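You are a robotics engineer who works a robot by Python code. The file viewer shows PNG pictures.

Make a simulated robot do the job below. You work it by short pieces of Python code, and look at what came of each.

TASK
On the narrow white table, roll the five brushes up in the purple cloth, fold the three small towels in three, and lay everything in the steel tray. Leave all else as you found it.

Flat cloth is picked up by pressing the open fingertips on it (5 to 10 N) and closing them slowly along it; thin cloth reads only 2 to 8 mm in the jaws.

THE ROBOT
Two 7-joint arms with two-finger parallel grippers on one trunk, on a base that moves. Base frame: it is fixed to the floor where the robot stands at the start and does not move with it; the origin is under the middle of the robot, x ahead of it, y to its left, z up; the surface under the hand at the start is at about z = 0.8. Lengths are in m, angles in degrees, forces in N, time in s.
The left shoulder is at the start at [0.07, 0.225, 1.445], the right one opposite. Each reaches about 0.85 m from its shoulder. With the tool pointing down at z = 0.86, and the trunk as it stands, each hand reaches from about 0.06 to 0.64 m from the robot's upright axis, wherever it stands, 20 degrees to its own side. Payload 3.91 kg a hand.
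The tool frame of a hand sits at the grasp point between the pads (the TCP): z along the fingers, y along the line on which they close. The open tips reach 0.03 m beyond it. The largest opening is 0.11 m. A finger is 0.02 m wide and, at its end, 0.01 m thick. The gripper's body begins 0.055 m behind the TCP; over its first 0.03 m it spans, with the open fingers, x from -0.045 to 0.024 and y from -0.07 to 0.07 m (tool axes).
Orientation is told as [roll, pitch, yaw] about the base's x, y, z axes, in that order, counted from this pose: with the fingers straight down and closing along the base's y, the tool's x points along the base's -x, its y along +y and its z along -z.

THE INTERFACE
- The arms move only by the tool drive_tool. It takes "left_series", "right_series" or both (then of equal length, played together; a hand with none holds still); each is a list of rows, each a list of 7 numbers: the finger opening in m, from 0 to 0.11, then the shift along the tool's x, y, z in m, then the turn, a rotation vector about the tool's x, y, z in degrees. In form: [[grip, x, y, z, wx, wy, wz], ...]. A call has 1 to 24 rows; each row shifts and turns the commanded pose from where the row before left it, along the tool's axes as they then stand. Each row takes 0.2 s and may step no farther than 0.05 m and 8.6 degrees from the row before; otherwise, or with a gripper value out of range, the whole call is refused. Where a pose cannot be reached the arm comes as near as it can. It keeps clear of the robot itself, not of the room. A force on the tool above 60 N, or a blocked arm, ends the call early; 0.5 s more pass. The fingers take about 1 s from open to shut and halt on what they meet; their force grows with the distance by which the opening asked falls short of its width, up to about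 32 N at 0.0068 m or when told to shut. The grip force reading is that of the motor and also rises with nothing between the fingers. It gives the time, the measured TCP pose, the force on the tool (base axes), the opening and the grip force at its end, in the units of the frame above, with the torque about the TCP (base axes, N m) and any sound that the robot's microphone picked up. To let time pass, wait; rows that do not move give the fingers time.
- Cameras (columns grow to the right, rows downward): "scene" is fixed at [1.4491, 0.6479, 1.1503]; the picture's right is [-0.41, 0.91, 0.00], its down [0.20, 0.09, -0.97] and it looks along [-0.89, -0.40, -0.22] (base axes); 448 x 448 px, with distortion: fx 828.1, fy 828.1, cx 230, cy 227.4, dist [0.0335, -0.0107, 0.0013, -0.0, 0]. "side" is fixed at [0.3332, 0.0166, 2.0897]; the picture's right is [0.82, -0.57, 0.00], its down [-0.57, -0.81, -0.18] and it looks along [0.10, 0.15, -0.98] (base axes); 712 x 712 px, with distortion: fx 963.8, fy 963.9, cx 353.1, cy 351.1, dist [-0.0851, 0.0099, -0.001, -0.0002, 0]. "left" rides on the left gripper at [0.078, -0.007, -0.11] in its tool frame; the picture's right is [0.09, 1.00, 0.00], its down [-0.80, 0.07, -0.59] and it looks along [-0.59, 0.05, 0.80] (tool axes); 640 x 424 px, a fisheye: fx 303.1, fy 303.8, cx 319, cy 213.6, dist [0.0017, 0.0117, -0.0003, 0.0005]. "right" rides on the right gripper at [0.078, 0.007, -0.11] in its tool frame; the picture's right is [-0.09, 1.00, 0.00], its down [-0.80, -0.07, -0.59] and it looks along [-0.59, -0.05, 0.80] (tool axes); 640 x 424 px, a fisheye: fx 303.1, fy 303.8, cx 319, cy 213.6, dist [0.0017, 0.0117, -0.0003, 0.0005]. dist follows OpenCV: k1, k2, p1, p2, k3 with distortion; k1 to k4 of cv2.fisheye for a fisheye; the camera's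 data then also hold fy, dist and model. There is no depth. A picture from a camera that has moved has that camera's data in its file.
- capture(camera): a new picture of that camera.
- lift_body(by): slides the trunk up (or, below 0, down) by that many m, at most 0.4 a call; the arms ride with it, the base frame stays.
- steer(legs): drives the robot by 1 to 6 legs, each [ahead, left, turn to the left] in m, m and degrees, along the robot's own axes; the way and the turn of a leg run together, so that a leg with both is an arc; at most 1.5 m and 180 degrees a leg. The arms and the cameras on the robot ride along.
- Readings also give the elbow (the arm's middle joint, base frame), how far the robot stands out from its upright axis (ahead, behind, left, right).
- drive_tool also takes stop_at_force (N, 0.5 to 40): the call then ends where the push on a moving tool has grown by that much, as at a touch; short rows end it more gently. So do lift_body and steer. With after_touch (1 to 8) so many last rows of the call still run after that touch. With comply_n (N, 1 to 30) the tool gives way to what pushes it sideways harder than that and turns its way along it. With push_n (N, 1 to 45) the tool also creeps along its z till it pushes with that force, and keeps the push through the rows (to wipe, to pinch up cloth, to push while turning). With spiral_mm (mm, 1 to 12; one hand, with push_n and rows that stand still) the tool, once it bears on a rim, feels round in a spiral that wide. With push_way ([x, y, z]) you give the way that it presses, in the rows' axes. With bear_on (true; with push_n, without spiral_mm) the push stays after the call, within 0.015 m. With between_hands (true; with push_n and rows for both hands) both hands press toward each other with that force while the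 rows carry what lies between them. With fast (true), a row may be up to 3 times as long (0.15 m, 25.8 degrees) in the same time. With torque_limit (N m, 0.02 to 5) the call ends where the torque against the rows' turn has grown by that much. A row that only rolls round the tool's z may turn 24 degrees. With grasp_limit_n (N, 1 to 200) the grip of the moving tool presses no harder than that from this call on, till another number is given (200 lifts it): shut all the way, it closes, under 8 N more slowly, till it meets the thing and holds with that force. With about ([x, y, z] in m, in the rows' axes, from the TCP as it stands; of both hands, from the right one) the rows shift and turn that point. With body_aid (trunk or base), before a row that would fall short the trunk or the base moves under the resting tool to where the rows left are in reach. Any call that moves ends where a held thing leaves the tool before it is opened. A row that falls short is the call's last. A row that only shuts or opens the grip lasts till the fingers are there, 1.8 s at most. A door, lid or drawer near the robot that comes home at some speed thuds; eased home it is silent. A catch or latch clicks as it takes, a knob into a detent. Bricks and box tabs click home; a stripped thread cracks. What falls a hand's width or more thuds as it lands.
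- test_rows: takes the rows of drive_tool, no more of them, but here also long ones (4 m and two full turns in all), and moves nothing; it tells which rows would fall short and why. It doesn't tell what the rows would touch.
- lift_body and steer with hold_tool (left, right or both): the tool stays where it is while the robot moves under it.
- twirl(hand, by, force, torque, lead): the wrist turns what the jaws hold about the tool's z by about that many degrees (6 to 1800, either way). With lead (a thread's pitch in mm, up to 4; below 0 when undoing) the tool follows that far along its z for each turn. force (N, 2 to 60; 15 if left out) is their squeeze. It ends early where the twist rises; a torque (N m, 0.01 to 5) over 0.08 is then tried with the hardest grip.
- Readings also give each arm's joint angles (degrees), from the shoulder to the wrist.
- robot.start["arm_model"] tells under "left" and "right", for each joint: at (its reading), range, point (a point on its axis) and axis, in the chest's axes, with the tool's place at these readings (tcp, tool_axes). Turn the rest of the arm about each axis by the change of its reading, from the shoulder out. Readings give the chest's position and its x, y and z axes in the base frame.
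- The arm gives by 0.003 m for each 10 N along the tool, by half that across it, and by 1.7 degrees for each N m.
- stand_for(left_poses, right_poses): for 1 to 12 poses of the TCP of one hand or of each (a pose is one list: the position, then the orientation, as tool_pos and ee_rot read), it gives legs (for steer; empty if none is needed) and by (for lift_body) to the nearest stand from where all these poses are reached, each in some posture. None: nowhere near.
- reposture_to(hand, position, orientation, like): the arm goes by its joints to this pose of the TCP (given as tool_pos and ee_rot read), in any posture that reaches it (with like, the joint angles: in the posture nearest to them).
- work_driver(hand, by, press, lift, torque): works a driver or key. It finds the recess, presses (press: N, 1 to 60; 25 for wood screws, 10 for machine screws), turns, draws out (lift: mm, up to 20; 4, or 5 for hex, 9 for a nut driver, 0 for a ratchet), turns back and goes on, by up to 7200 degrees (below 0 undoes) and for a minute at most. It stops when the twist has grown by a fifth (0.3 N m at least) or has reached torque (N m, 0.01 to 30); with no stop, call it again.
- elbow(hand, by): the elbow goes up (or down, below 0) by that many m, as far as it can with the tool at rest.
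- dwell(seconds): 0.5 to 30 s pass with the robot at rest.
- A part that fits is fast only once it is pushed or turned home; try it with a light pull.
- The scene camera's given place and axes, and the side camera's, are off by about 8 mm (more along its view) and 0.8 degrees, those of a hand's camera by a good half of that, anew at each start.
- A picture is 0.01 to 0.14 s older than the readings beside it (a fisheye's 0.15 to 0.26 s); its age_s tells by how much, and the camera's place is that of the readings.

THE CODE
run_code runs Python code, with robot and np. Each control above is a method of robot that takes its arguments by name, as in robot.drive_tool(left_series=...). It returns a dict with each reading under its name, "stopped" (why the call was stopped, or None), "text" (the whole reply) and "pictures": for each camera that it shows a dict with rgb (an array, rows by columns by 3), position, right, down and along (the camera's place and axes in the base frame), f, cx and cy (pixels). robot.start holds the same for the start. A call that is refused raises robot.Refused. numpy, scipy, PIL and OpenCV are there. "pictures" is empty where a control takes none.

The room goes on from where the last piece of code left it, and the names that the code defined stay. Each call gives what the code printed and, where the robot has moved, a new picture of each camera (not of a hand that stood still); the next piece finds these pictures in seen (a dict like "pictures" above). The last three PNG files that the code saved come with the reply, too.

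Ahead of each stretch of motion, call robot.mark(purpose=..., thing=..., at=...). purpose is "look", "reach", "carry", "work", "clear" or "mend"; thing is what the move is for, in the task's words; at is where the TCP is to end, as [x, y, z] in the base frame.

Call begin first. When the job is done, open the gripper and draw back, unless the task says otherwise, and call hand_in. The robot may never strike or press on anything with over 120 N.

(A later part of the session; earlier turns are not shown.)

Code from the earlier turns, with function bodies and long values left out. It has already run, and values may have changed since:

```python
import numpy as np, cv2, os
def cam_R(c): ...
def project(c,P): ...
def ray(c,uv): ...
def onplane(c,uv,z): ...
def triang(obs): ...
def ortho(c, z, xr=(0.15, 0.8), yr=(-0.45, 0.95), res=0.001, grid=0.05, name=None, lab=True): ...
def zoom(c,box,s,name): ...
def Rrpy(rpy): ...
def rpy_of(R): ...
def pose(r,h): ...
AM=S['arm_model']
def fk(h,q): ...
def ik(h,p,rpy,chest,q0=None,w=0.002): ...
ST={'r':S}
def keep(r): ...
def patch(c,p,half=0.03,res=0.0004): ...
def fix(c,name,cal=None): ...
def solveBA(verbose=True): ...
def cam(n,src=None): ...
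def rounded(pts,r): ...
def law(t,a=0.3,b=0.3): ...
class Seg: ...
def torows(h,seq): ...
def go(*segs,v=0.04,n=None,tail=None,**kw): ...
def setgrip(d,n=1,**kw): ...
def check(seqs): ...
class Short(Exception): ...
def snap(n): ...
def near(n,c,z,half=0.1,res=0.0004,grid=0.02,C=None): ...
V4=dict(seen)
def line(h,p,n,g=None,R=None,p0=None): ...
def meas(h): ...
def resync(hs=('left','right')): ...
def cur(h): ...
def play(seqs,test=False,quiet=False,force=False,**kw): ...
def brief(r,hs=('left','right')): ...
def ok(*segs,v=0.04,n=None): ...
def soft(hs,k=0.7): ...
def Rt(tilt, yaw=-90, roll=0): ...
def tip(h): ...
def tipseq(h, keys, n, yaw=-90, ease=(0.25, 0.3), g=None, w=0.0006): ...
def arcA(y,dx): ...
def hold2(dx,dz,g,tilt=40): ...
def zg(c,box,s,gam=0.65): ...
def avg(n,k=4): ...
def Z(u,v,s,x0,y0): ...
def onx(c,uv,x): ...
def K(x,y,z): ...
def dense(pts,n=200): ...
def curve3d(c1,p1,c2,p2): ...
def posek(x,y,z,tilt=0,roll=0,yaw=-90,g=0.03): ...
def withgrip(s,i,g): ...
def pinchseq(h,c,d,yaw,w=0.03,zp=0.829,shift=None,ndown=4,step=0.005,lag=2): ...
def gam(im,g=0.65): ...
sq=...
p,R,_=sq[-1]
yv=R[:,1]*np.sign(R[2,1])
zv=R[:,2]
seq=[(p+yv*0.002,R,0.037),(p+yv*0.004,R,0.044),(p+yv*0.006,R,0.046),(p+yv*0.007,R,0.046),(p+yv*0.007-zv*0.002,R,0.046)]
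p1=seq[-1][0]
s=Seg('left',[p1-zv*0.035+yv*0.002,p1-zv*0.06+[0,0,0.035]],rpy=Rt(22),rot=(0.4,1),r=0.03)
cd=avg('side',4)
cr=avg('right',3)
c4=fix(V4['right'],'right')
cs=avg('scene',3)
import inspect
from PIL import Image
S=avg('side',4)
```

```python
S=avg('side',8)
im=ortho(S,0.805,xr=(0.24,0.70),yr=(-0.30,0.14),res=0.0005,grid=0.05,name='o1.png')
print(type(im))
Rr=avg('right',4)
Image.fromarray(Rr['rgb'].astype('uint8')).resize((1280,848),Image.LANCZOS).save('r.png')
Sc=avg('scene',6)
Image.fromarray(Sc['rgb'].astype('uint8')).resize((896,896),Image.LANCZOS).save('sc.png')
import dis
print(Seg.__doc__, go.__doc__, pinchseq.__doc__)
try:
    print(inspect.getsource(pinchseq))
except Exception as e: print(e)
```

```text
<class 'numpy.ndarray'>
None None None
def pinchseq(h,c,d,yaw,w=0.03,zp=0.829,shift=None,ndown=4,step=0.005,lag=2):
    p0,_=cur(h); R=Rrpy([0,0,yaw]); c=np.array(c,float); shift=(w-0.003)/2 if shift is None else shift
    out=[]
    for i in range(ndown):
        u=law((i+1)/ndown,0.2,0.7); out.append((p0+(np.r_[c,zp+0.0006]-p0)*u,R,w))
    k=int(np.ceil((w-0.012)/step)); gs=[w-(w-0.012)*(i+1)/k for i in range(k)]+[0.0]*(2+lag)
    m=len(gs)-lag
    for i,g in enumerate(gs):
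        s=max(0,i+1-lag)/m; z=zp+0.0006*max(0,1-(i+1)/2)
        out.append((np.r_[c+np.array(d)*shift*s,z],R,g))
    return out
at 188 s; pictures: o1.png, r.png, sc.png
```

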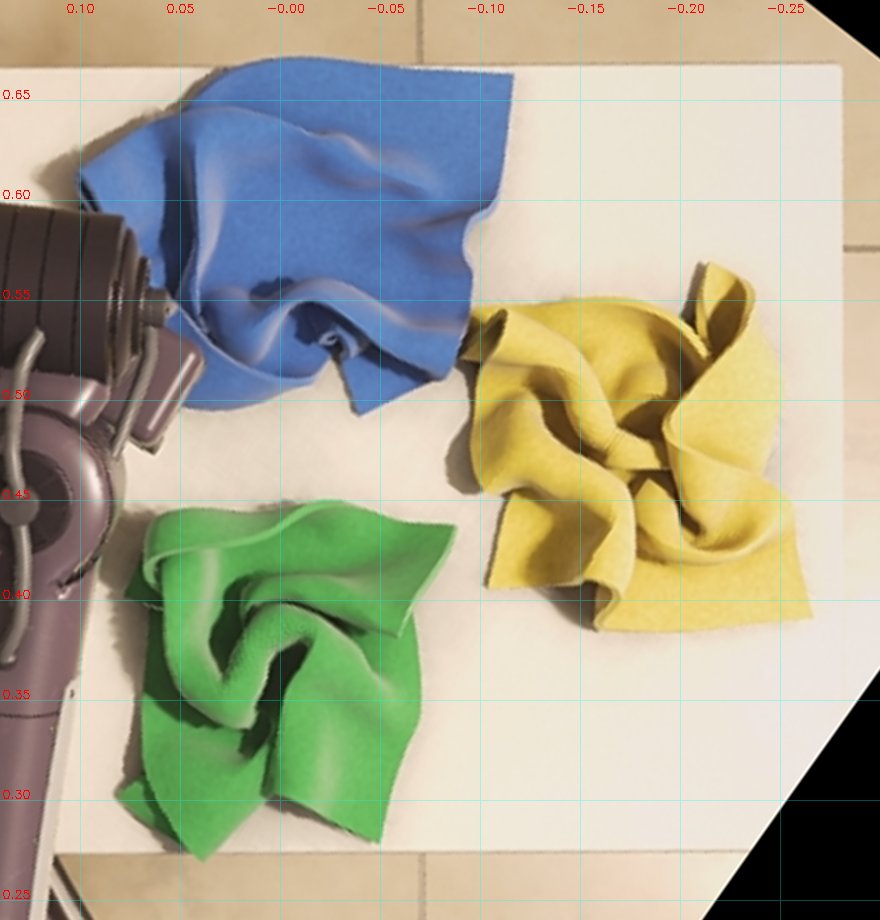

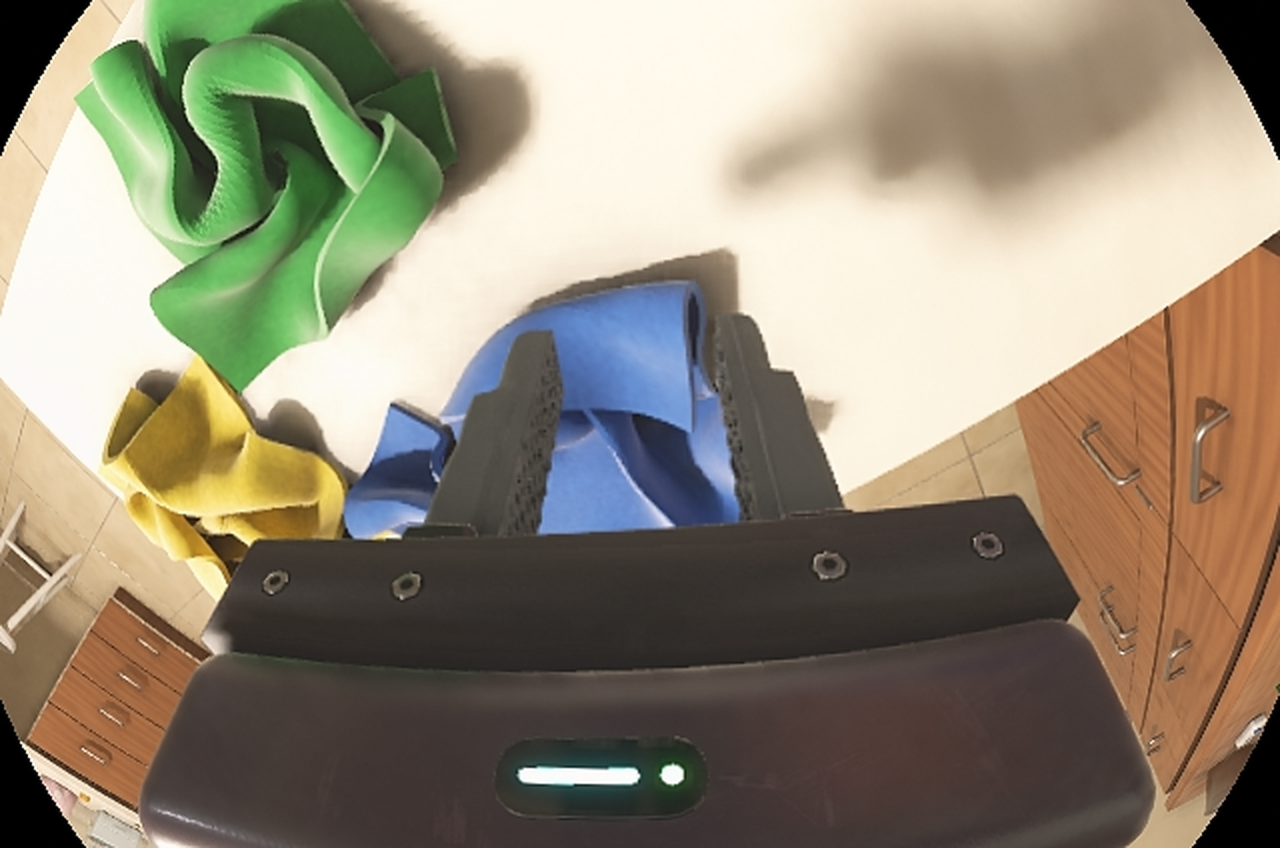

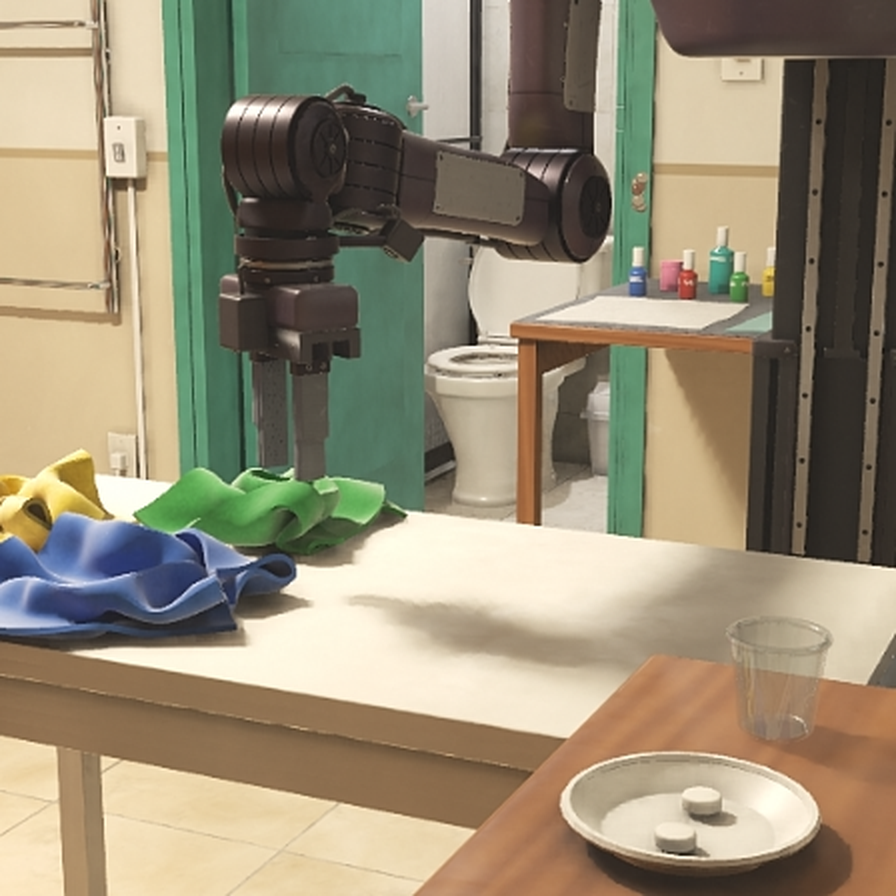

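```python
for h in ('left','right'):
    print(h, AM[h]['range'], AM[h]['at'])
    print(np.round(AM[h]['point'],3).tolist(), np.round(AM[h]['axis'],2).tolist(), np.round(AM[h]['tcp'],3))
ch=np.array([0.065,0.33,1.445])
qL=[2,-6,20,104,-12,-83,-98]; qR=[-1,-1,8,104,-2,-102,24]
for yl,yr in [(-45,45),(-135,135),(-135,-45),(45,-45)]:
    print('yaw',yl,yr)
    for (x,z,t) in [(0.35,0.83,0),(0.55,0.83,0),(0.35,1.09,30),(0.5,1.09,30)]:
        print('  ',x,z,t,ik('left',[x,0.435,z],rpy_of(Rt(t,yl)),ch,qL)[:3],ik('right',[x,0.225,z],rpy_of(Rt(t,yr)),ch,qR)[:3])
```

```text
left [[-66.0, 170.0], [-23.0, 147.0], [-147.0, 147.0], [2.0, 144.0], [-84.0, 84.0], [-115.0, 115.0], [-172.0, 172.0]] [6.41, 3.88, 28.77, 92.47, 2.35, -99.85, -31.28]
[[0.066, 0.153, 0.001], [0.066, 0.223, 0.001], [0.076, 0.229, -0.088], [0.117, 0.253, -0.294], [0.366, 0.391, -0.263], [0.429, 0.429, -0.25], [0.429, 0.429, -0.305]] [[0.0, -1.0, -0.0], [0.99, -0.0, 0.11], [-0.11, -0.07, 0.99], [0.48, -0.87, -0.0], [-0.15, -0.09, 0.98], [0.52, -0.85, 0.0], [-0.01, -0.0, 1.0]] [ 0.43  0.43 -0.44]
right [[-66.0, 170.0], [-23.0, 147.0], [-147.0, 147.0], [2.0, 144.0], [-84.0, 84.0], [-115.0, 115.0], [-172.0, 172.0]] [9.54, -5.35, -29.55, 96.12, 0.12, -106.9, 29.78]
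[[0.066, -0.157, 0.0], [0.066, -0.227, 0.0], [0.081, -0.218, -0.088], [0.133, -0.189, -0.29], [0.374, -0.05, -0.225], [0.436, -0.014, -0.203], [0.436, -0.014, -0.258]] [[0.0, -1.0, -0.0], [-0.99, 0.0, -0.17], [0.17, 0.09, -0.98], [0.5, -0.87, 0.0], [0.26, 0.15, -0.96], [0.5, -0.87, 0.0], [0.01, 0.0, -1.0]] [ 0.437 -0.014 -0.393]
yaw -45 45
   0.35 0.83 0 (array([-18.,   9., -27.,  91.,   1., -71., -18.]), 0.0, 0.0) (array([-19.,   8., -27.,  91.,   6., -71., -23.]), 0.0, 0.0)
   0.55 0.83 0 (array([ 16.,  -4., -15.,  53.,  -1., -70., -28.]), 0.0, 0.0) (array([ 16.,  -5., -15.,  53.,   2., -70., -31.]), 0.0, 0.0)
   0.35 1.09 30 (array([ -7.,  39., -39., 141., -60., -89.,  68.]), 0.0, 0.0) (array([ -3.,  43., -45., 141., -48., -89.,  62.]), 0.0, 0.0)
   0.5 1.09 30 (array([ -2.,  21., -27., 122., -24., -84.,  13.]), 0.0, 0.0) (array([ -1.,  23., -30., 122., -14., -85.,   6.]), 0.0, 0.0)
yaw -135 135
   0.35 0.83 0 (array([ -18.,    9.,  -27.,   91.,    0.,  -71., -107.]), 0.0, 0.0) (array([ -18.,    8.,  -27.,   91.,    5.,  -71., -111.]), 0.0, 0.0)
   0.55 0.83 0 (array([  16.,   -4.,  -16.,   53.,   -2.,  -70., -117.]), 0.0, 0.0) (array([  16.,   -5.,  -15.,   53.,    1.,  -70., -120.]), 0.0, 0.0)
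   0.35 1.09 30 (array([ -7.,  38., -39., 141., -60., -89., -22.]), 0.0, 0.0) (array([ -3.,  43., -45., 141., -49., -89., -28.]), 0.0, 0.0)
   0.5 1.09 30 (array([ -2.,  21., -27., 122., -25., -84., -76.]), 0.0, 0.0) (array([ -1.,  23., -30., 122., -15., -85., -84.]), 0.0, 0.0)
yaw -135 -45
   0.35 0.83 0 (array([ -18.,    9.,  -27.,   91.,    0.,  -71., -107.]), 0.0, 0.0) (array([-19.,   7., -27.,  91.,   6., -71.,  66.]), 0.0, 0.0)
   0.55 0.83 0 (array([  16.,   -4.,  -16.,   53.,   -2.,  -70., -117.]), 0.0, 0.0) (array([ 16.,  -5., -15.,  53.,   3., -70.,  58.]), 0.0, 0.0)
   0.35 1.09 30 (array([ -7.,  38., -39., 141., -60., -89., -22.]), 0.0, 0.0) (array([ -3.,  43., -45., 141., -48., -89., 152.]), 0.0, 0.0)
   0.5 1.09 30 (array([ -2.,  21., -27., 122., -25., -84., -76.]), 0.0, 0.0) (array([ -1.,  23., -30., 122., -13., -85.,  95.]), 0.0, 0.0)
yaw 45 -45
   0.35 0.83 0 (array([-18.,   8., -26.,  91.,   2., -71.,  71.]), 0.0, 0.0) (array([-19.,   7., -27.,  91.,   6., -71.,  66.]), 0.0, 0.0)
   0.55 0.83 0 (array([ 16.,  -4., -15.,  53.,  -1., -70.,  61.]), 0.0, 0.0) (array([ 16.,  -5., -15.,  53.,   3., -70.,  58.]), 0.0, 0.0)
   0.35 1.09 30 (array([-50., -21., -40., 140.,  64., -41., -21.]), 0.0, 0.0) (array([ -3.,  43., -45., 141., -48., -89., 152.]), 0.0, 0.0)
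   0.5 1.09 30 (array([ -8., -21., -25., 117.,  82., -59., -27.]), 0.001, 0.5) (array([ -1.,  23., -30., 122., -13., -85.,  95.]), 0.0, 0.0)
at 188 s; pictures: none, as the robot has not moved
```

```python
S=avg('side',6)
pts=np.array([[170,322],[110,327],[76,345],[281,492],[252,560],[200,590],[120,590]],float)
for z in (0.1,0.2,0.3):
    print(z,(onplane(S,pts,z)[:,:2]-[0.058,0.3585]).round(3).tolist())
print(robot.start['stands out'] if 'stands out' in robot.start else None)
Image.fromarray(zg(S,(0,280,356,636),3,0.6)).save('a.png')
Sc=avg('scene',4)
print(project(Sc,[[0.63,0.0,0.7],[0.32,-0.24,0.7],[0.62,-0.24,0.7]]))
print(onx(Sc,np.array([[30,400],[50,400]],float),0.32) if 'onx' in globals() else '')
Image.fromarray(zg(avg('right',4),(0,0,320,212),4,0.8)).save('b.png')
for k in ('left','right'):
    Image.fromarray(robot.start['pictures'][k]['rgb']).save('s_'+k+'.png') if k=='right' else None
```

```text
0.1 [[0.184, 0.228], [0.073, 0.292], [-0.007, 0.301], [0.176, -0.2], [0.051, -0.279], [-0.069, -0.268], [-0.204, -0.176]]
0.2 [[0.188, 0.199], [0.084, 0.26], [0.007, 0.269], [0.181, -0.207], [0.062, -0.282], [-0.052, -0.272], [-0.18, -0.184]]
0.3 [[0.193, 0.17], [0.094, 0.228], [0.022, 0.237], [0.186, -0.213], [0.073, -0.285], [-0.035, -0.275], [-0.155, -0.192]]
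[0.49, 0.26, 0.5, 0.28]
[[ 38.1569348  385.78932208]
 [ 36.13761678 295.65495397]
 [-94.46042212 353.84194702]]
[[ 0.32       -0.2641239   0.49717696]
 [ 0.32       -0.21940276  0.50599673]]
at 188 s; pictures: a.png, b.png, s_right.png
```

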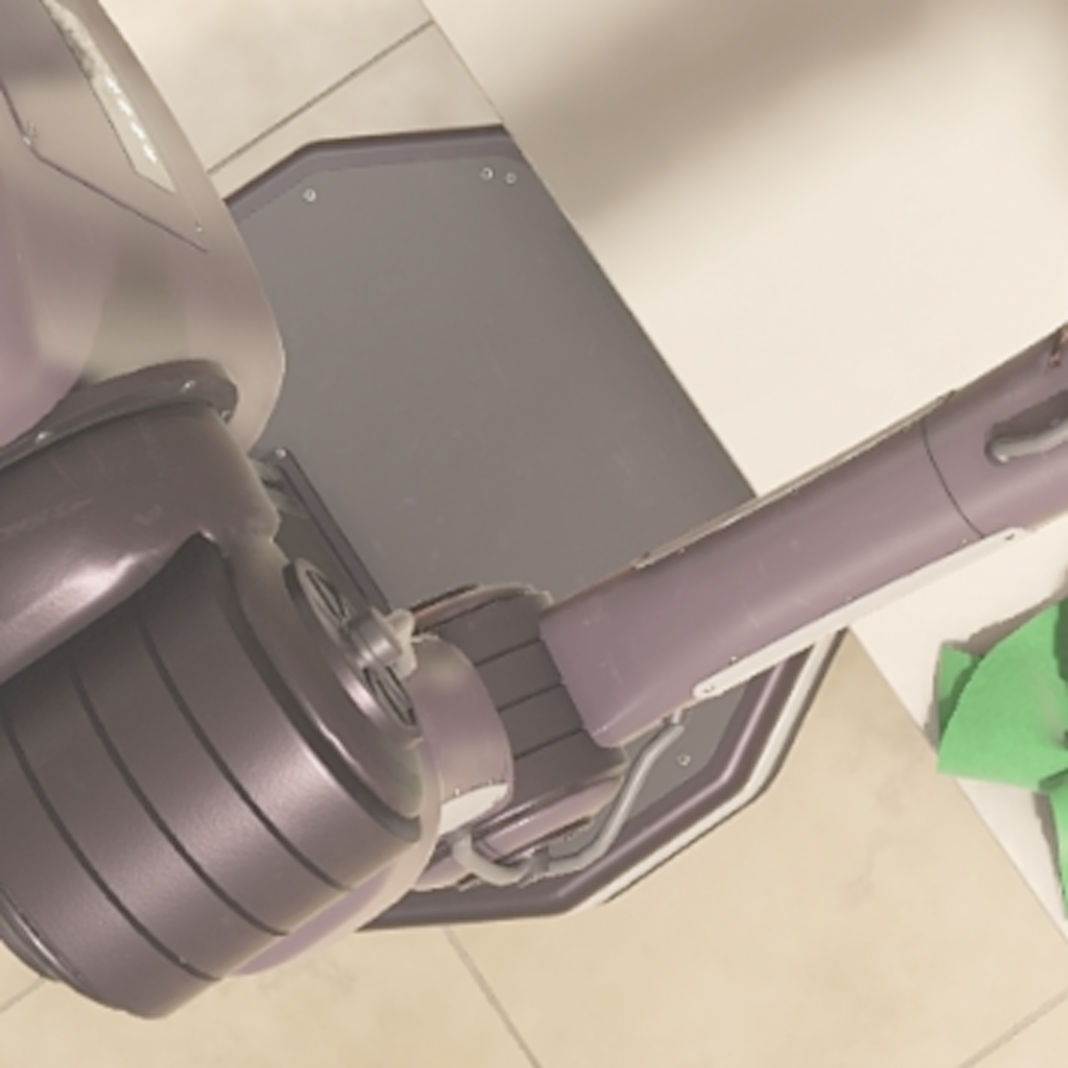

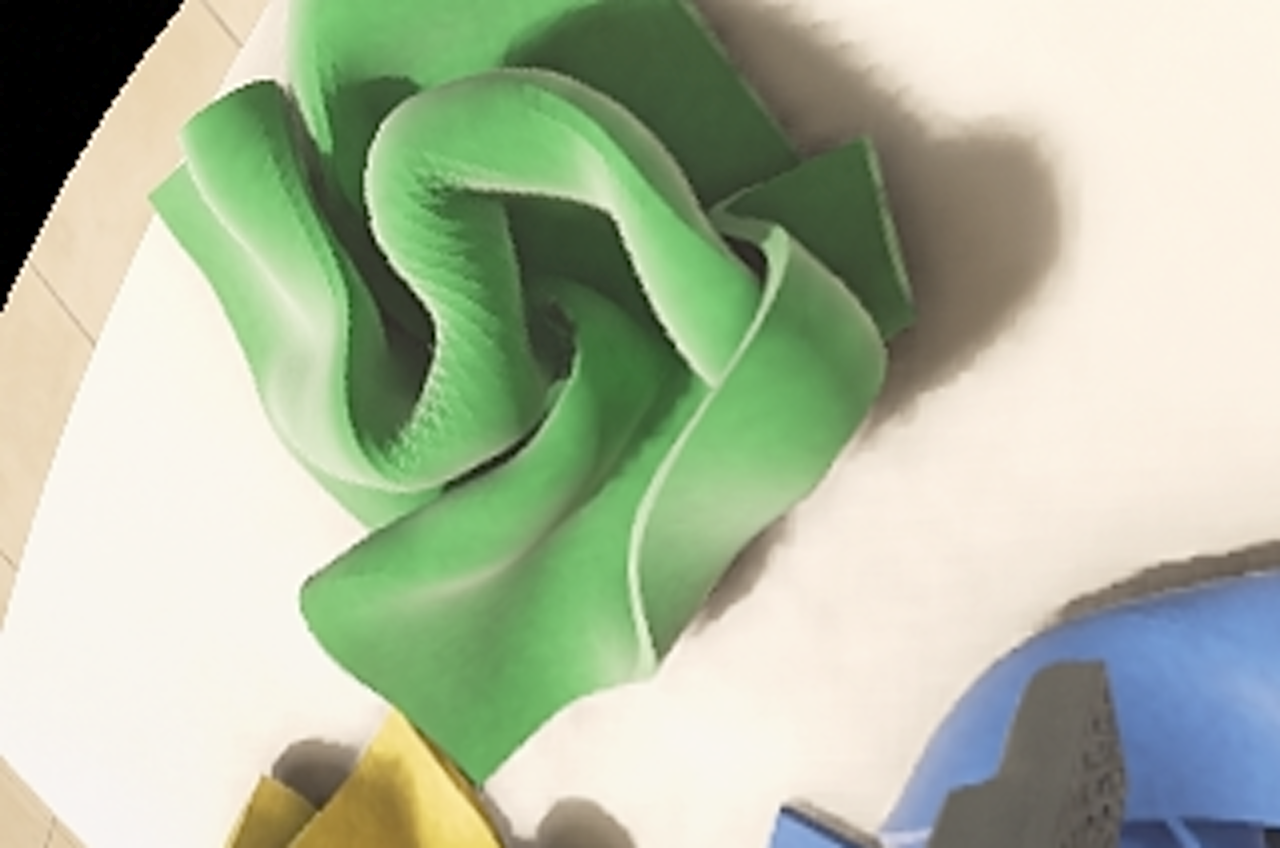

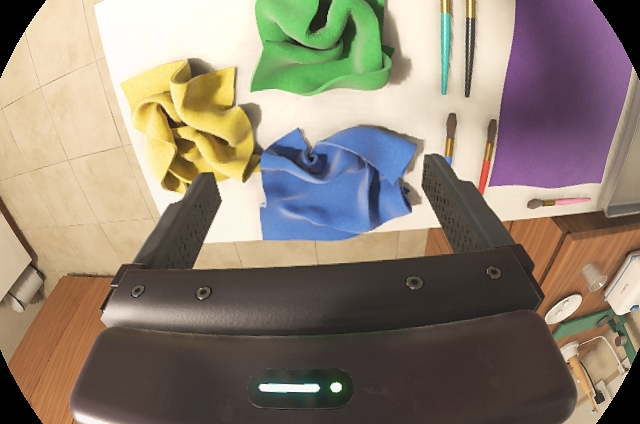

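```python
robot.mark(purpose='reach',thing='green towel',at=[0.428,-0.069,0.83])
r=keep(robot.lift_body(by=0.09)); resync(); brief(r)
r=keep(robot.steer(legs=[[-0.055,-0.40,0.5]])); resync(); brief(r)
```

```text
L [0.5706 0.6725 1.0256] [22.1, -0.1, -90.0] F [-2.6, -1.4, -2.2] w 0.046 gf 0.1 q [  2  -6  20 104 -14 -82 -97]
R [0.5011 0.0916 1.0037] [0.2, -0.1, -30.2] F [0.7, -1.4, 1.8] w 0.0399 gf 0.1 q [  -1   -1    8  104   -2 -102   24]
 t 189.7 stopped None base [0.058, 0.3585, -0.5] chest z 1.4351
   stopped None
   text clock: 189.7
left_tool_pos: [0.5706, 0.6725, 1.0256]
left_ee_rot: [22.1, -0.1, -90.0]
left_force: [-2.6, -1.4, -2.2]
left_moment: [0.14, -0.36, 0.09]
left_gripper_width: 0.046
left_grip_force: 0.1
left_joint angles: [1.9, -5.7, 19.8, 103.8, -13.6, -82.5, -96.9]
left_elbow: [0.16, 0.565, 1.137]
right_tool_pos: [0.5011, 0.0916, 1.0037]
right_ee_rot: [0.2, -0.1, -30.2]
right_force: [0.7, -1.4, 1.8]
right_moment: [0.15, -0.06, 0.22]
right_gripper_width: 0.0399
right_grip_force: 0.1
right_joint angles: [-1.0, -0.7, 7.8, 103.9, -2.0, -102.4, 24.2]
right_elbow: [0.145, 0.139, 1.135]
trunk travel left (down, up): [-0.93, 0.01]
robot x, y, heading: [0.058, 0.3585, -0.5]
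stands out: [0.55, 0.26, 0.42, 0.33]
chest position: [0.065, 0.363, 1.4351]
chest axes: [[1.0, -0.0027, -0.003], [0.0027, 1.0, -0.0001], [0.003, 0.0001, 1.0]]
   clock 189.7
   left_tool_pos [0.5706, 0.6725, 1.0256]
   left_ee_rot [22.1, -0.1, -90.0]
   left_force [-2.6, -1.4, -2.2]
   left_moment [0.14, -0.36, 0.09]
   left_gripper_width 0.046
   left_grip_force 0.1
   left_joint angles [1.9, -5.7, 19.8, 103.8, -13.6, -82.5, -96.9]
   left_elbow [0.16, 0.565, 1.137]
   right_tool_pos [0.5011, 0.0916, 1.0037]
   right_ee_rot [0.2, -0.1, -30.2]
   right_force [0.7, -1.4, 1.8]
   right_moment [0.15, -0.06, 0.22]
   right_gripper_width 0.0399
   right_grip_force 0.1
   right_joint angles [-1.0, -0.7, 7.8, 103.9, -2.0, -102.4, 24.2]
   right_elbow [0.145, 0.139, 1.135]
   trunk travel left (down, up) [-0.93, 0.01]
   robot x, y, heading [0.058, 0.3585, -0.5]
   stands out [0.55, 0.26, 0.42, 0.33]
   chest position [0.065, 0.363, 1.4351]
   chest axes [[1.0, -0.0027, -0.003], [0.0027, 1.0, -0.0001], [0.003, 0.0001, 1.0]]
   pictures {}
L [0.5138 0.2828 1.0265] [22.1, -0.1, -89.3] F [-0.4, -0.8, -3.4] w 0.046 gf 0.1 q [  2  -6  20 104 -14 -83 -97]
R [ 0.4512 -0.299   1.0047] [0.2, -0.2, -29.5] F [0.4, 0.4, 1.0] w 0.0399 gf 0.2 q [  -1   -1    8  104   -2 -103   24]
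 t 192.8 stopped None base [0.0104, -0.0314, 0.4] chest z 1.4351
   stopped None
   text clock: 192.8
left_tool_pos: [0.5138, 0.2828, 1.0265]
left_ee_rot: [22.1, -0.1, -89.3]
left_force: [-0.4, -0.8, -3.4]
left_moment: [-0.07, -0.3, 0.36]
left_gripper_width: 0.046
left_grip_force: 0.1
left_joint angles: [1.9, -5.8, 19.9, 103.9, -13.6, -82.6, -96.9]
left_elbow: [0.104, 0.171, 1.137]
right_tool_pos: [0.4512, -0.299, 1.0047]
right_ee_rot: [0.2, -0.2, -29.5]
right_force: [0.4, 0.4, 1.0]
right_moment: [-0.08, 0.04, 0.09]
right_gripper_width: 0.0399
right_grip_force: 0.2
right_joint angles: [-1.0, -0.7, 7.9, 104.1, -2.0, -102.6, 24.1]
right_elbow: [0.094, -0.255, 1.135]
trunk travel left (down, up): [-0.93, 0.01]
robot x, y, heading: [0.0104, -0.0314, 0.4]
stands out: [0.55, 0.26, 0.41, 0.33]
chest position: [0.0119, -0.0328, 1.4351]
chest axes: [[1.0, 0.0092, -0.0029], [-0.0092, 1.0, 0.0006], [0.0029, -0.0006, 1.0]]
   clock 192.8
   left_tool_pos [0.5138, 0.2828, 1.0265]
   left_ee_rot [22.1, -0.1, -89.3]
   left_force [-0.4, -0.8, -3.4]
   left_moment [-0.07, -0.3, 0.36]
   left_gripper_width 0.046
   left_grip_force 0.1
   left_joint angles [1.9, -5.8, 19.9, 103.9, -13.6, -82.6, -96.9]
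   left_elbow [0.104, 0.171, 1.137]
   right_tool_pos [0.4512, -0.299, 1.0047]
   right_ee_rot [0.2, -0.2, -29.5]
   right_force [0.4, 0.4, 1.0]
   right_moment [-0.08, 0.04, 0.09]
   right_gripper_width 0.0399
   right_grip_force 0.2
   right_joint angles [-1.0, -0.7, 7.9, 104.1, -2.0, -102.6, 24.1]
   right_elbow [0.094, -0.255, 1.135]
   trunk travel left (down, up) [-0.93, 0.01]
   robot x, y, heading [0.0104, -0.0314, 0.4]
   stands out [0.55, 0.26, 0.41, 0.33]
   chest position [0.0119, -0.0328, 1.4351]
   chest axes [[1.0, 0.0092, -0.0029], [-0.0092, 1.0, 0.0006], [0.0029, -0.0006, 1.0]]
   pictures {}
at 193 s; pictures: scene, right, left, side
```

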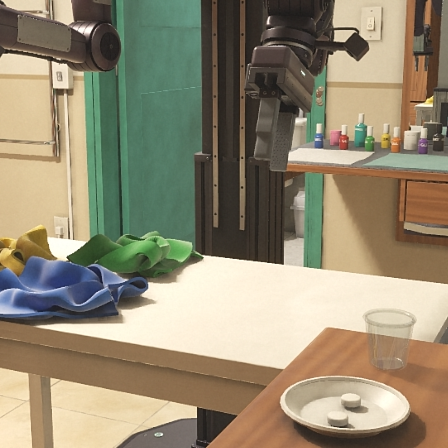

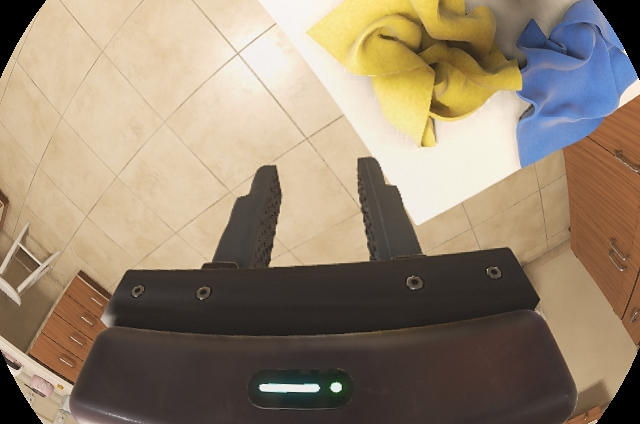

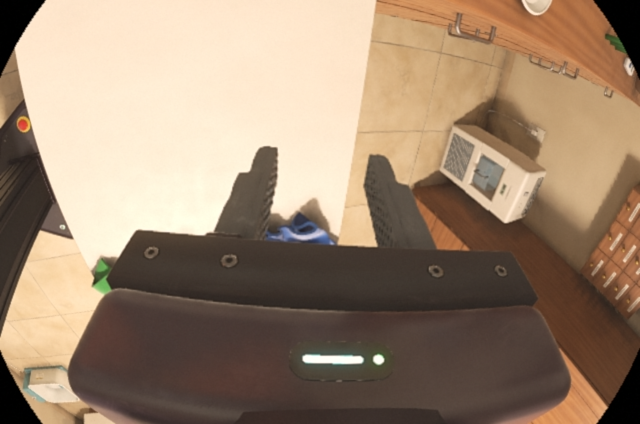

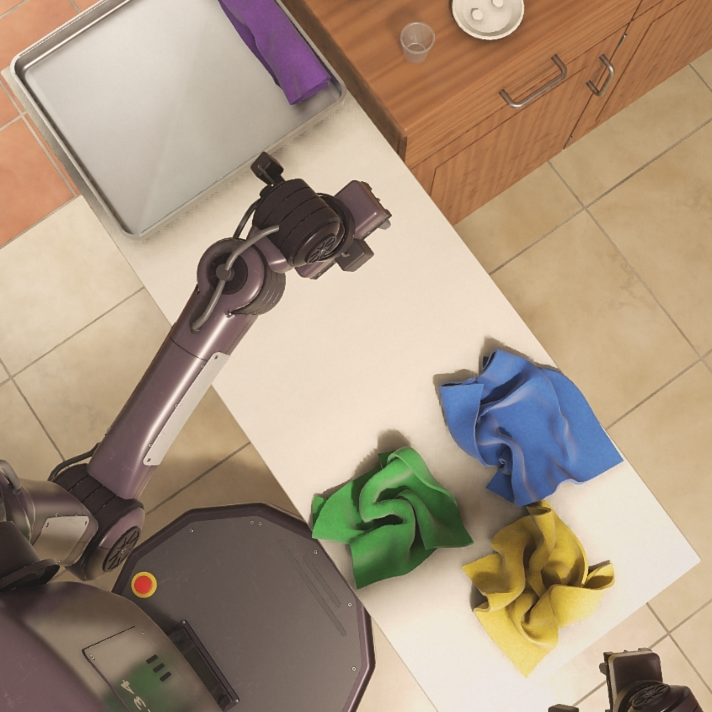

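```python
KNOWN=set(ST['r'].keys())|{'right joints allow a turn about the tool\'s z of','left joints allow a turn about the tool\'s z of'}
def brief(r,hs=('left','right')):
    for h in hs:
        print(h[0].upper(),np.array(r[h+'_tool_pos']),r[h+'_ee_rot'],'F',r[h+'_force'],'w',r[h+'_gripper_width'],'gf',r[h+'_grip_force'],'q',np.round(r[h+'_joint angles']).astype(int))
    print(' t',r['clock'],'stopped',r['stopped'],'base',r['robot x, y, heading'],'chest z',r['chest position'][2])
    for k in r:
        if k not in KNOWN and 'pictures' not in k: print('   ',k,r[k])
sR=Seg('right',[[0.440,-0.16,0.95],[0.430,-0.074,0.895]],rpy=[0,0,27],grip=0.046)
sL=Seg('left',[[0.31,0.13,0.94]],rpy=[0,0,-67],grip=0.046)
print(ok(sL,sR))
robot.mark(purpose='reach',thing='green towel corner',at=[0.430,-0.074,0.895])
r=go(sL,sR,v=0.04)
cR=avg('right',4)
Image.fromarray(zg(cR,(120,0,520,280),3,0.8)).save('a.png')
cL=avg('left',4)
Image.fromarray(zg(cL,(120,0,520,280),3,0.8)).save('b.png')
```

```text
(True, 9, 'every row is in reach')
L [0.3097 0.1308 0.9396] [0.0, 0.0, -67.0] F [0.0, 0.7, -2.0] w 0.046 gf 0.1 q [-26   8 -16 116   6 -89 -56]
R [ 0.4297 -0.074   0.8947] [0.0, 0.3, 26.8] F [0.4, -0.7, 1.3] w 0.0459 gf 0.1 q [  4   0 -25  81 -15 -85  14]
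 t 195.7 stopped None base [0.0104, -0.0314, 0.4] chest z 1.4351
   miss left [-0.3  0.8 -0.4]
   miss right [-0.3  0.  -0.3]
at 196 s; pictures: scene, right, left, side, a.png, b.png
```

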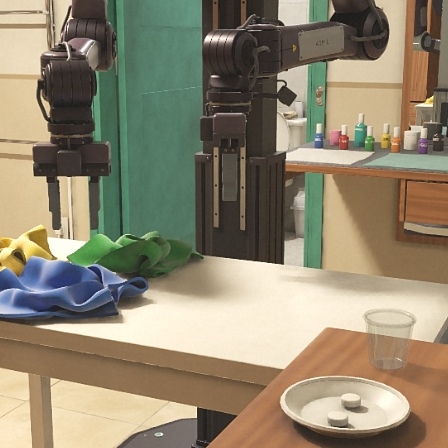

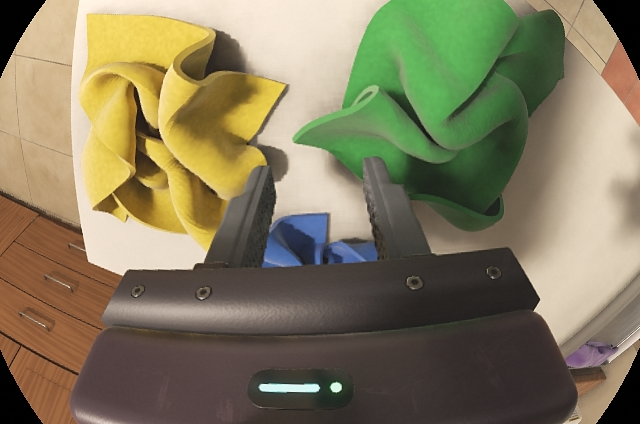

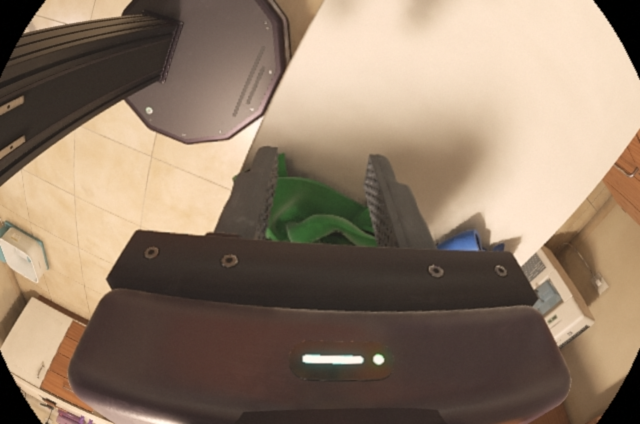

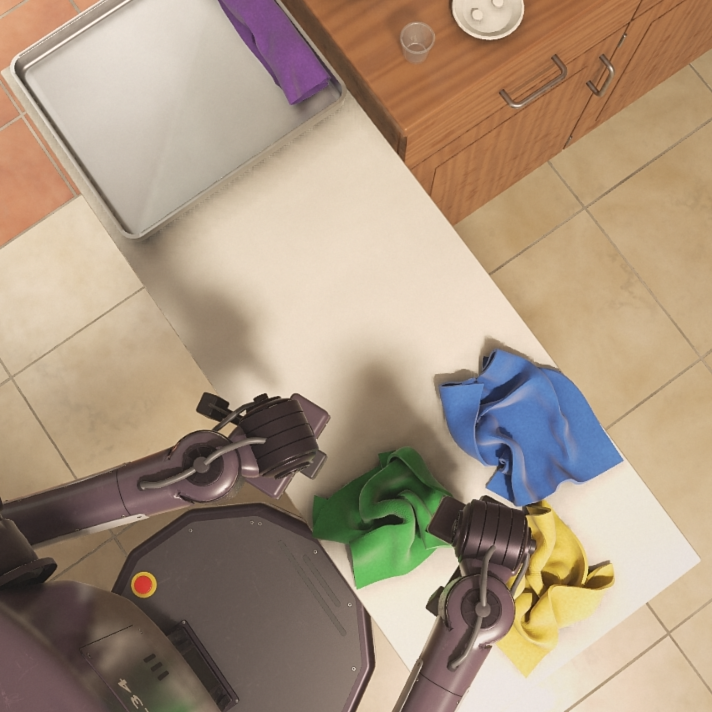

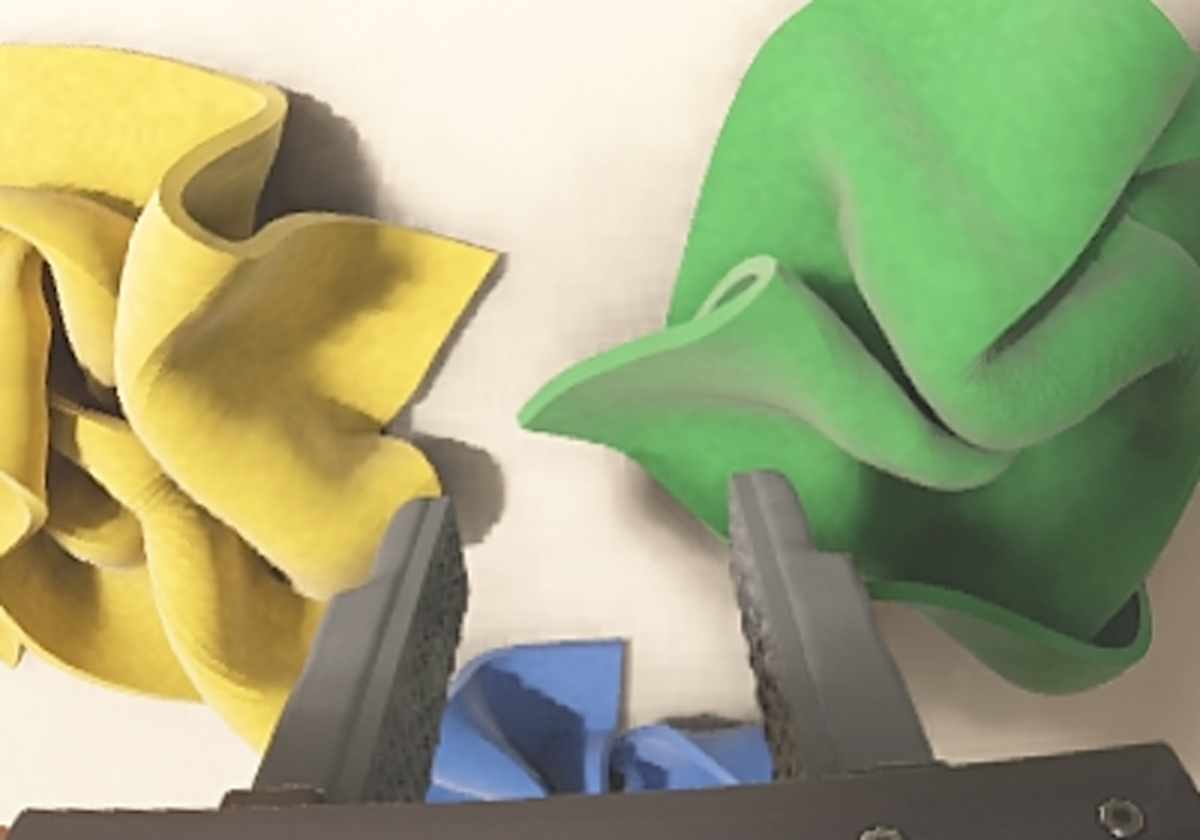

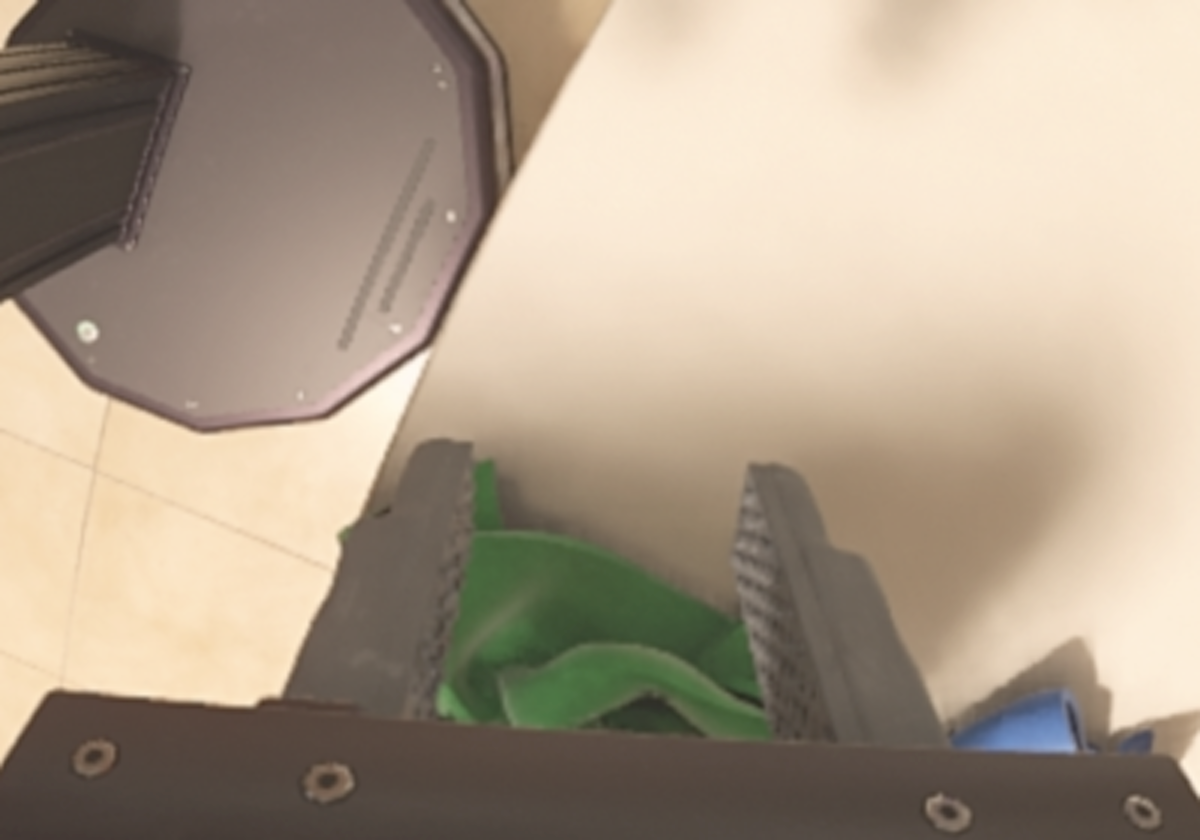

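```python
SD=S  # side picture taken before the drive
cS=avg('scene',6)
Image.fromarray(zg(cS,(40,190,220,300),6,0.8)).save('b.png')
g1=(120+519/3,420/3)
print(onplane(cR,np.array([g1]),0.803),onplane(SD,np.array([[473,543]],float),0.803))
print(triang([(cR,np.array([g1])),(SD,np.array([[473,543]],float))]))
print('Y1',triang([(cR,np.array([(120+503/3,254/3)])),(SD,np.array([[461,567]],float))]))
print('ridge',triang([(cR,np.array([(120+770/3,258/3)])),(SD,np.array([[425,548]],float))]))
def foot(c,yaw,w,z=0.803):
    R=Rrpy([0,0,yaw]); out=[]
    for s in (-1,1):
        out.append(np.array([np.r_[c,z]+R[:,0]*a+R[:,1]*s*b for a,b in [(-.01,w/2),(.01,w/2),(.01,w/2+.01),(-.01,w/2+.01)]]))
    return out
def overlay(c,polys,box,s,gam=0.8,col=(255,0,0)):
    im=np.ascontiguousarray(zg(c,box,s,gam))
    for P in polys:
        uv=(project(c,P)-box[:2]+0.5)*s-0.5
        cv2.polylines(im,[uv.round().astype(np.int32)],True,col,1,cv2.LINE_AA)
    return im
Image.fromarray(overlay(cR,foot([0.430,-0.074],27,0.046),np.array((220,40,460,220)),5)).save('a.png')
Image.fromarray(near('side',(0.40,-0.05),0.805,half=0.1,res=0.00025,grid=0.02,C=SD)).save('c.png')
```

```text
[[ 0.44020388 -0.08923341  0.803     ]] [[ 0.43661762 -0.0886807   0.803     ]]
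(array([ 0.43631611, -0.08884146,  0.81145241]), [0.0009629346974102937, 0.0009629346974103167])
Y1 (array([ 0.40654312, -0.10612306,  0.7899284 ]), [0.00020226905704106733, 0.00020226905704102504])
ridge (array([ 0.38029107, -0.05635906,  0.82346992]), [0.000541015467985167, 0.000541015467985174])
at 196 s; pictures: b.png, a.png, c.png
```

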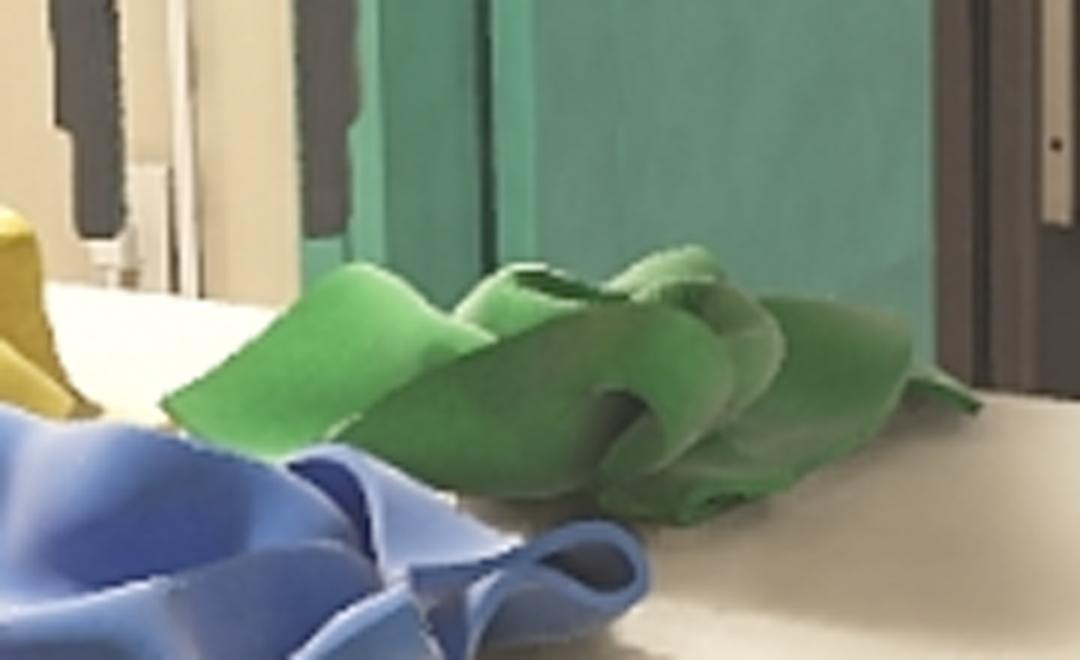

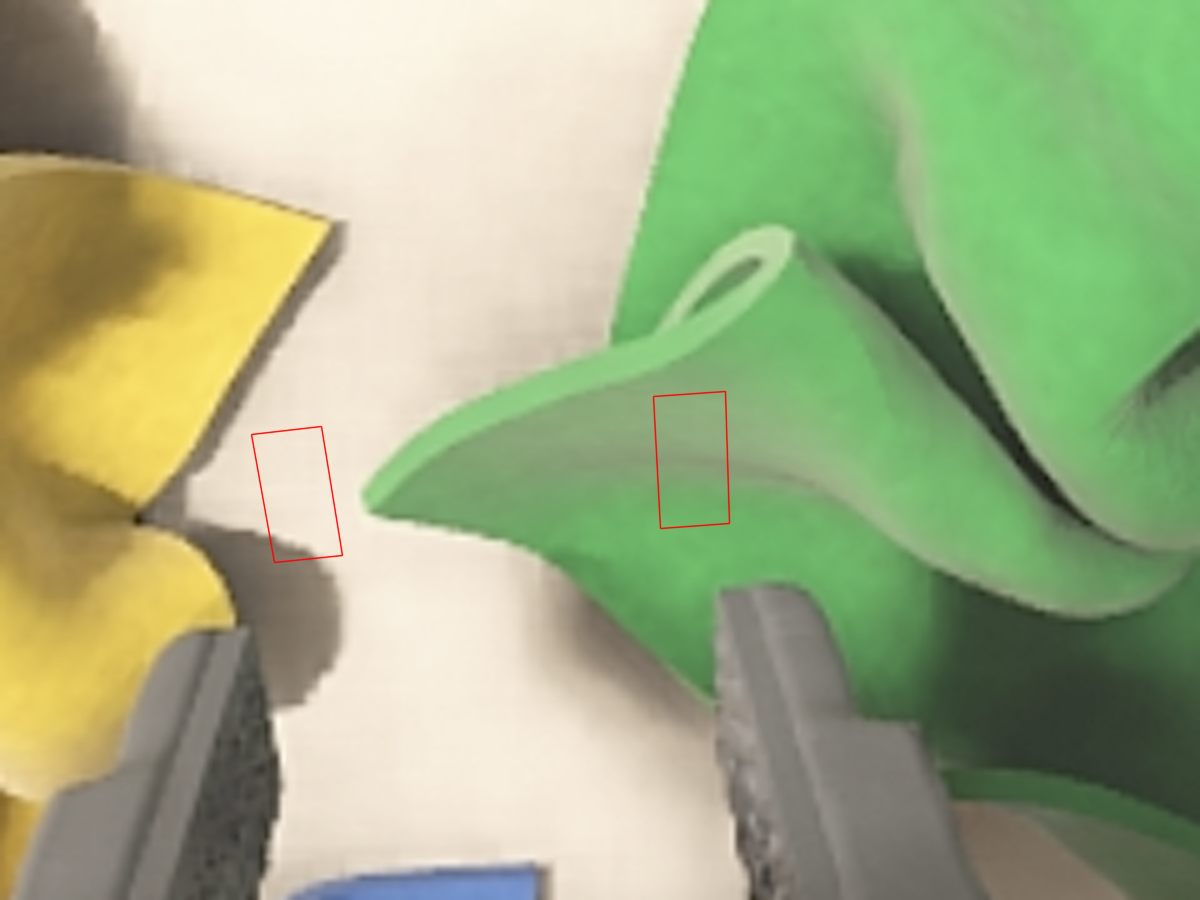

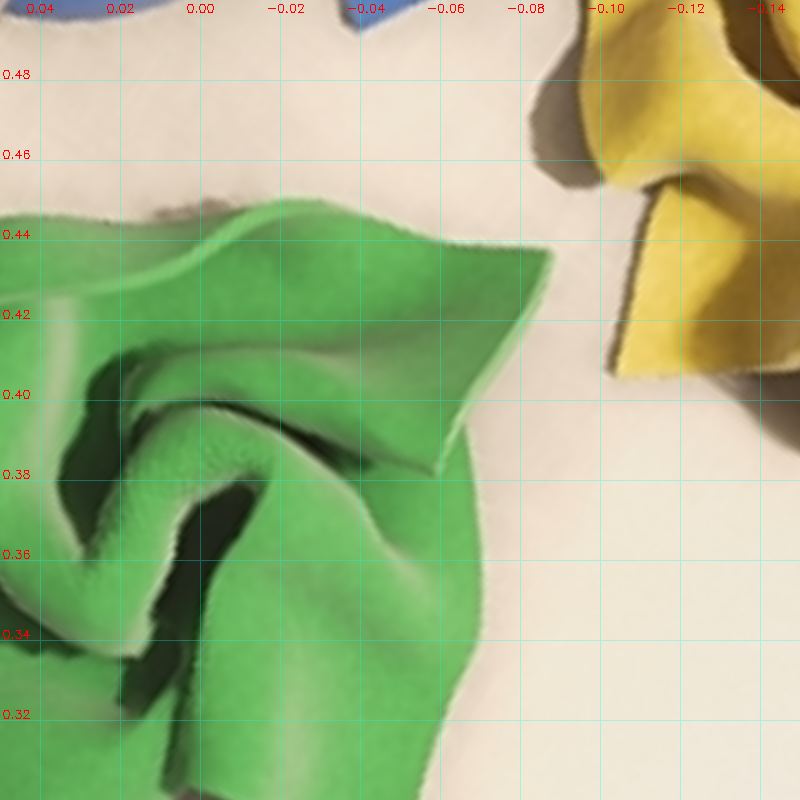

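```python
A=lambda *a: np.array([a],float)
sc=lambda u,v: A(40+(u+.5)/6-.5,190+(v+.5)/6-.5)
rr=lambda u,v: A(220+(u+.5)/5-.5,40+(v+.5)/5-.5)
sd=lambda x,y: project(SD,[x,y,0.805])
print('tip',triang([(cS,sc(162,403)),(SD,sd(0.437,-0.0878))]),triang([(cS,sc(162,403)),(cR,rr(365,503))]))
print('ridge',triang([(cS,sc(350,266)),(SD,sd(0.383,-0.059))]),triang([(cS,sc(350,266)),(cR,rr(780,232))]))
# edge G1-ridge and edge G1-G4 heights
for x,y in [(0.43,-0.084),(0.42,-0.078),(0.41,-0.072),(0.40,-0.067),(0.438,-0.075),(0.44,-0.06)]:
    w=ray(SD,sd(x,y))[0]; o=SD['position']
    P=np.array([o+w*(z-o[2])/w[2] for z in (0.803,0.81,0.82,0.83)])
    print((x,y),((project(cS,P)-[40,190]+.5)*6).round(0).tolist(),((project(cR,P)-[220,40]+.5)*5).round(0).tolist())
print('Y1 right',onplane(cR,rr(335,222),0.804),'side',onplane(SD,A(461,567),0.804))
Image.fromarray(near('right',(0.40,-0.05),0.805,half=0.1,res=0.00025,grid=0.02,C=cR)).save('c.png')
```

```text
tip (array([ 0.43624895, -0.08719214,  0.81758775]), [0.0005563187189369253, 0.000556318718936935]) (array([ 0.43441492, -0.0898148 ,  0.81694112]), [0.0005038847584726159, 0.000503884758472742])
ridge (array([ 0.38360339, -0.05997455,  0.84494391]), [0.004122474415308954, 0.0041224744153088065]) (array([ 0.37916055, -0.06433983,  0.84419013]), [0.002970231446242271, 0.002970231446242464])
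(0.43, -0.084) [[191.0, 454.0], [193.0, 428.0], [196.0, 390.0], [199.0, 352.0]] [[426.0, 452.0], [429.0, 468.0], [433.0, 492.0], [438.0, 519.0]]
(0.42, -0.078) [[233.0, 448.0], [235.0, 421.0], [238.0, 384.0], [241.0, 346.0]] [[492.0, 404.0], [497.0, 419.0], [504.0, 441.0], [512.0, 466.0]]
(0.41, -0.072) [[275.0, 441.0], [276.0, 415.0], [279.0, 377.0], [282.0, 340.0]] [[560.0, 355.0], [567.0, 369.0], [577.0, 389.0], [588.0, 412.0]]
(0.4, -0.067) [[313.0, 434.0], [314.0, 408.0], [317.0, 371.0], [319.0, 333.0]] [[623.0, 304.0], [632.0, 316.0], [645.0, 335.0], [659.0, 355.0]]
(0.438, -0.075) [[202.0, 466.0], [204.0, 439.0], [207.0, 401.0], [210.0, 363.0]] [[465.0, 523.0], [469.0, 540.0], [475.0, 566.0], [482.0, 595.0]]
(0.44, -0.06) [[247.0, 475.0], [249.0, 448.0], [252.0, 410.0], [254.0, 371.0]] [[558.0, 570.0], [564.0, 588.0], [573.0, 616.0], [583.0, 646.0]]
Y1 right [[ 0.40323192 -0.10674829  0.804     ]] side [[ 0.40565183 -0.10455126  0.804     ]]
at 196 s; pictures: c.png
```

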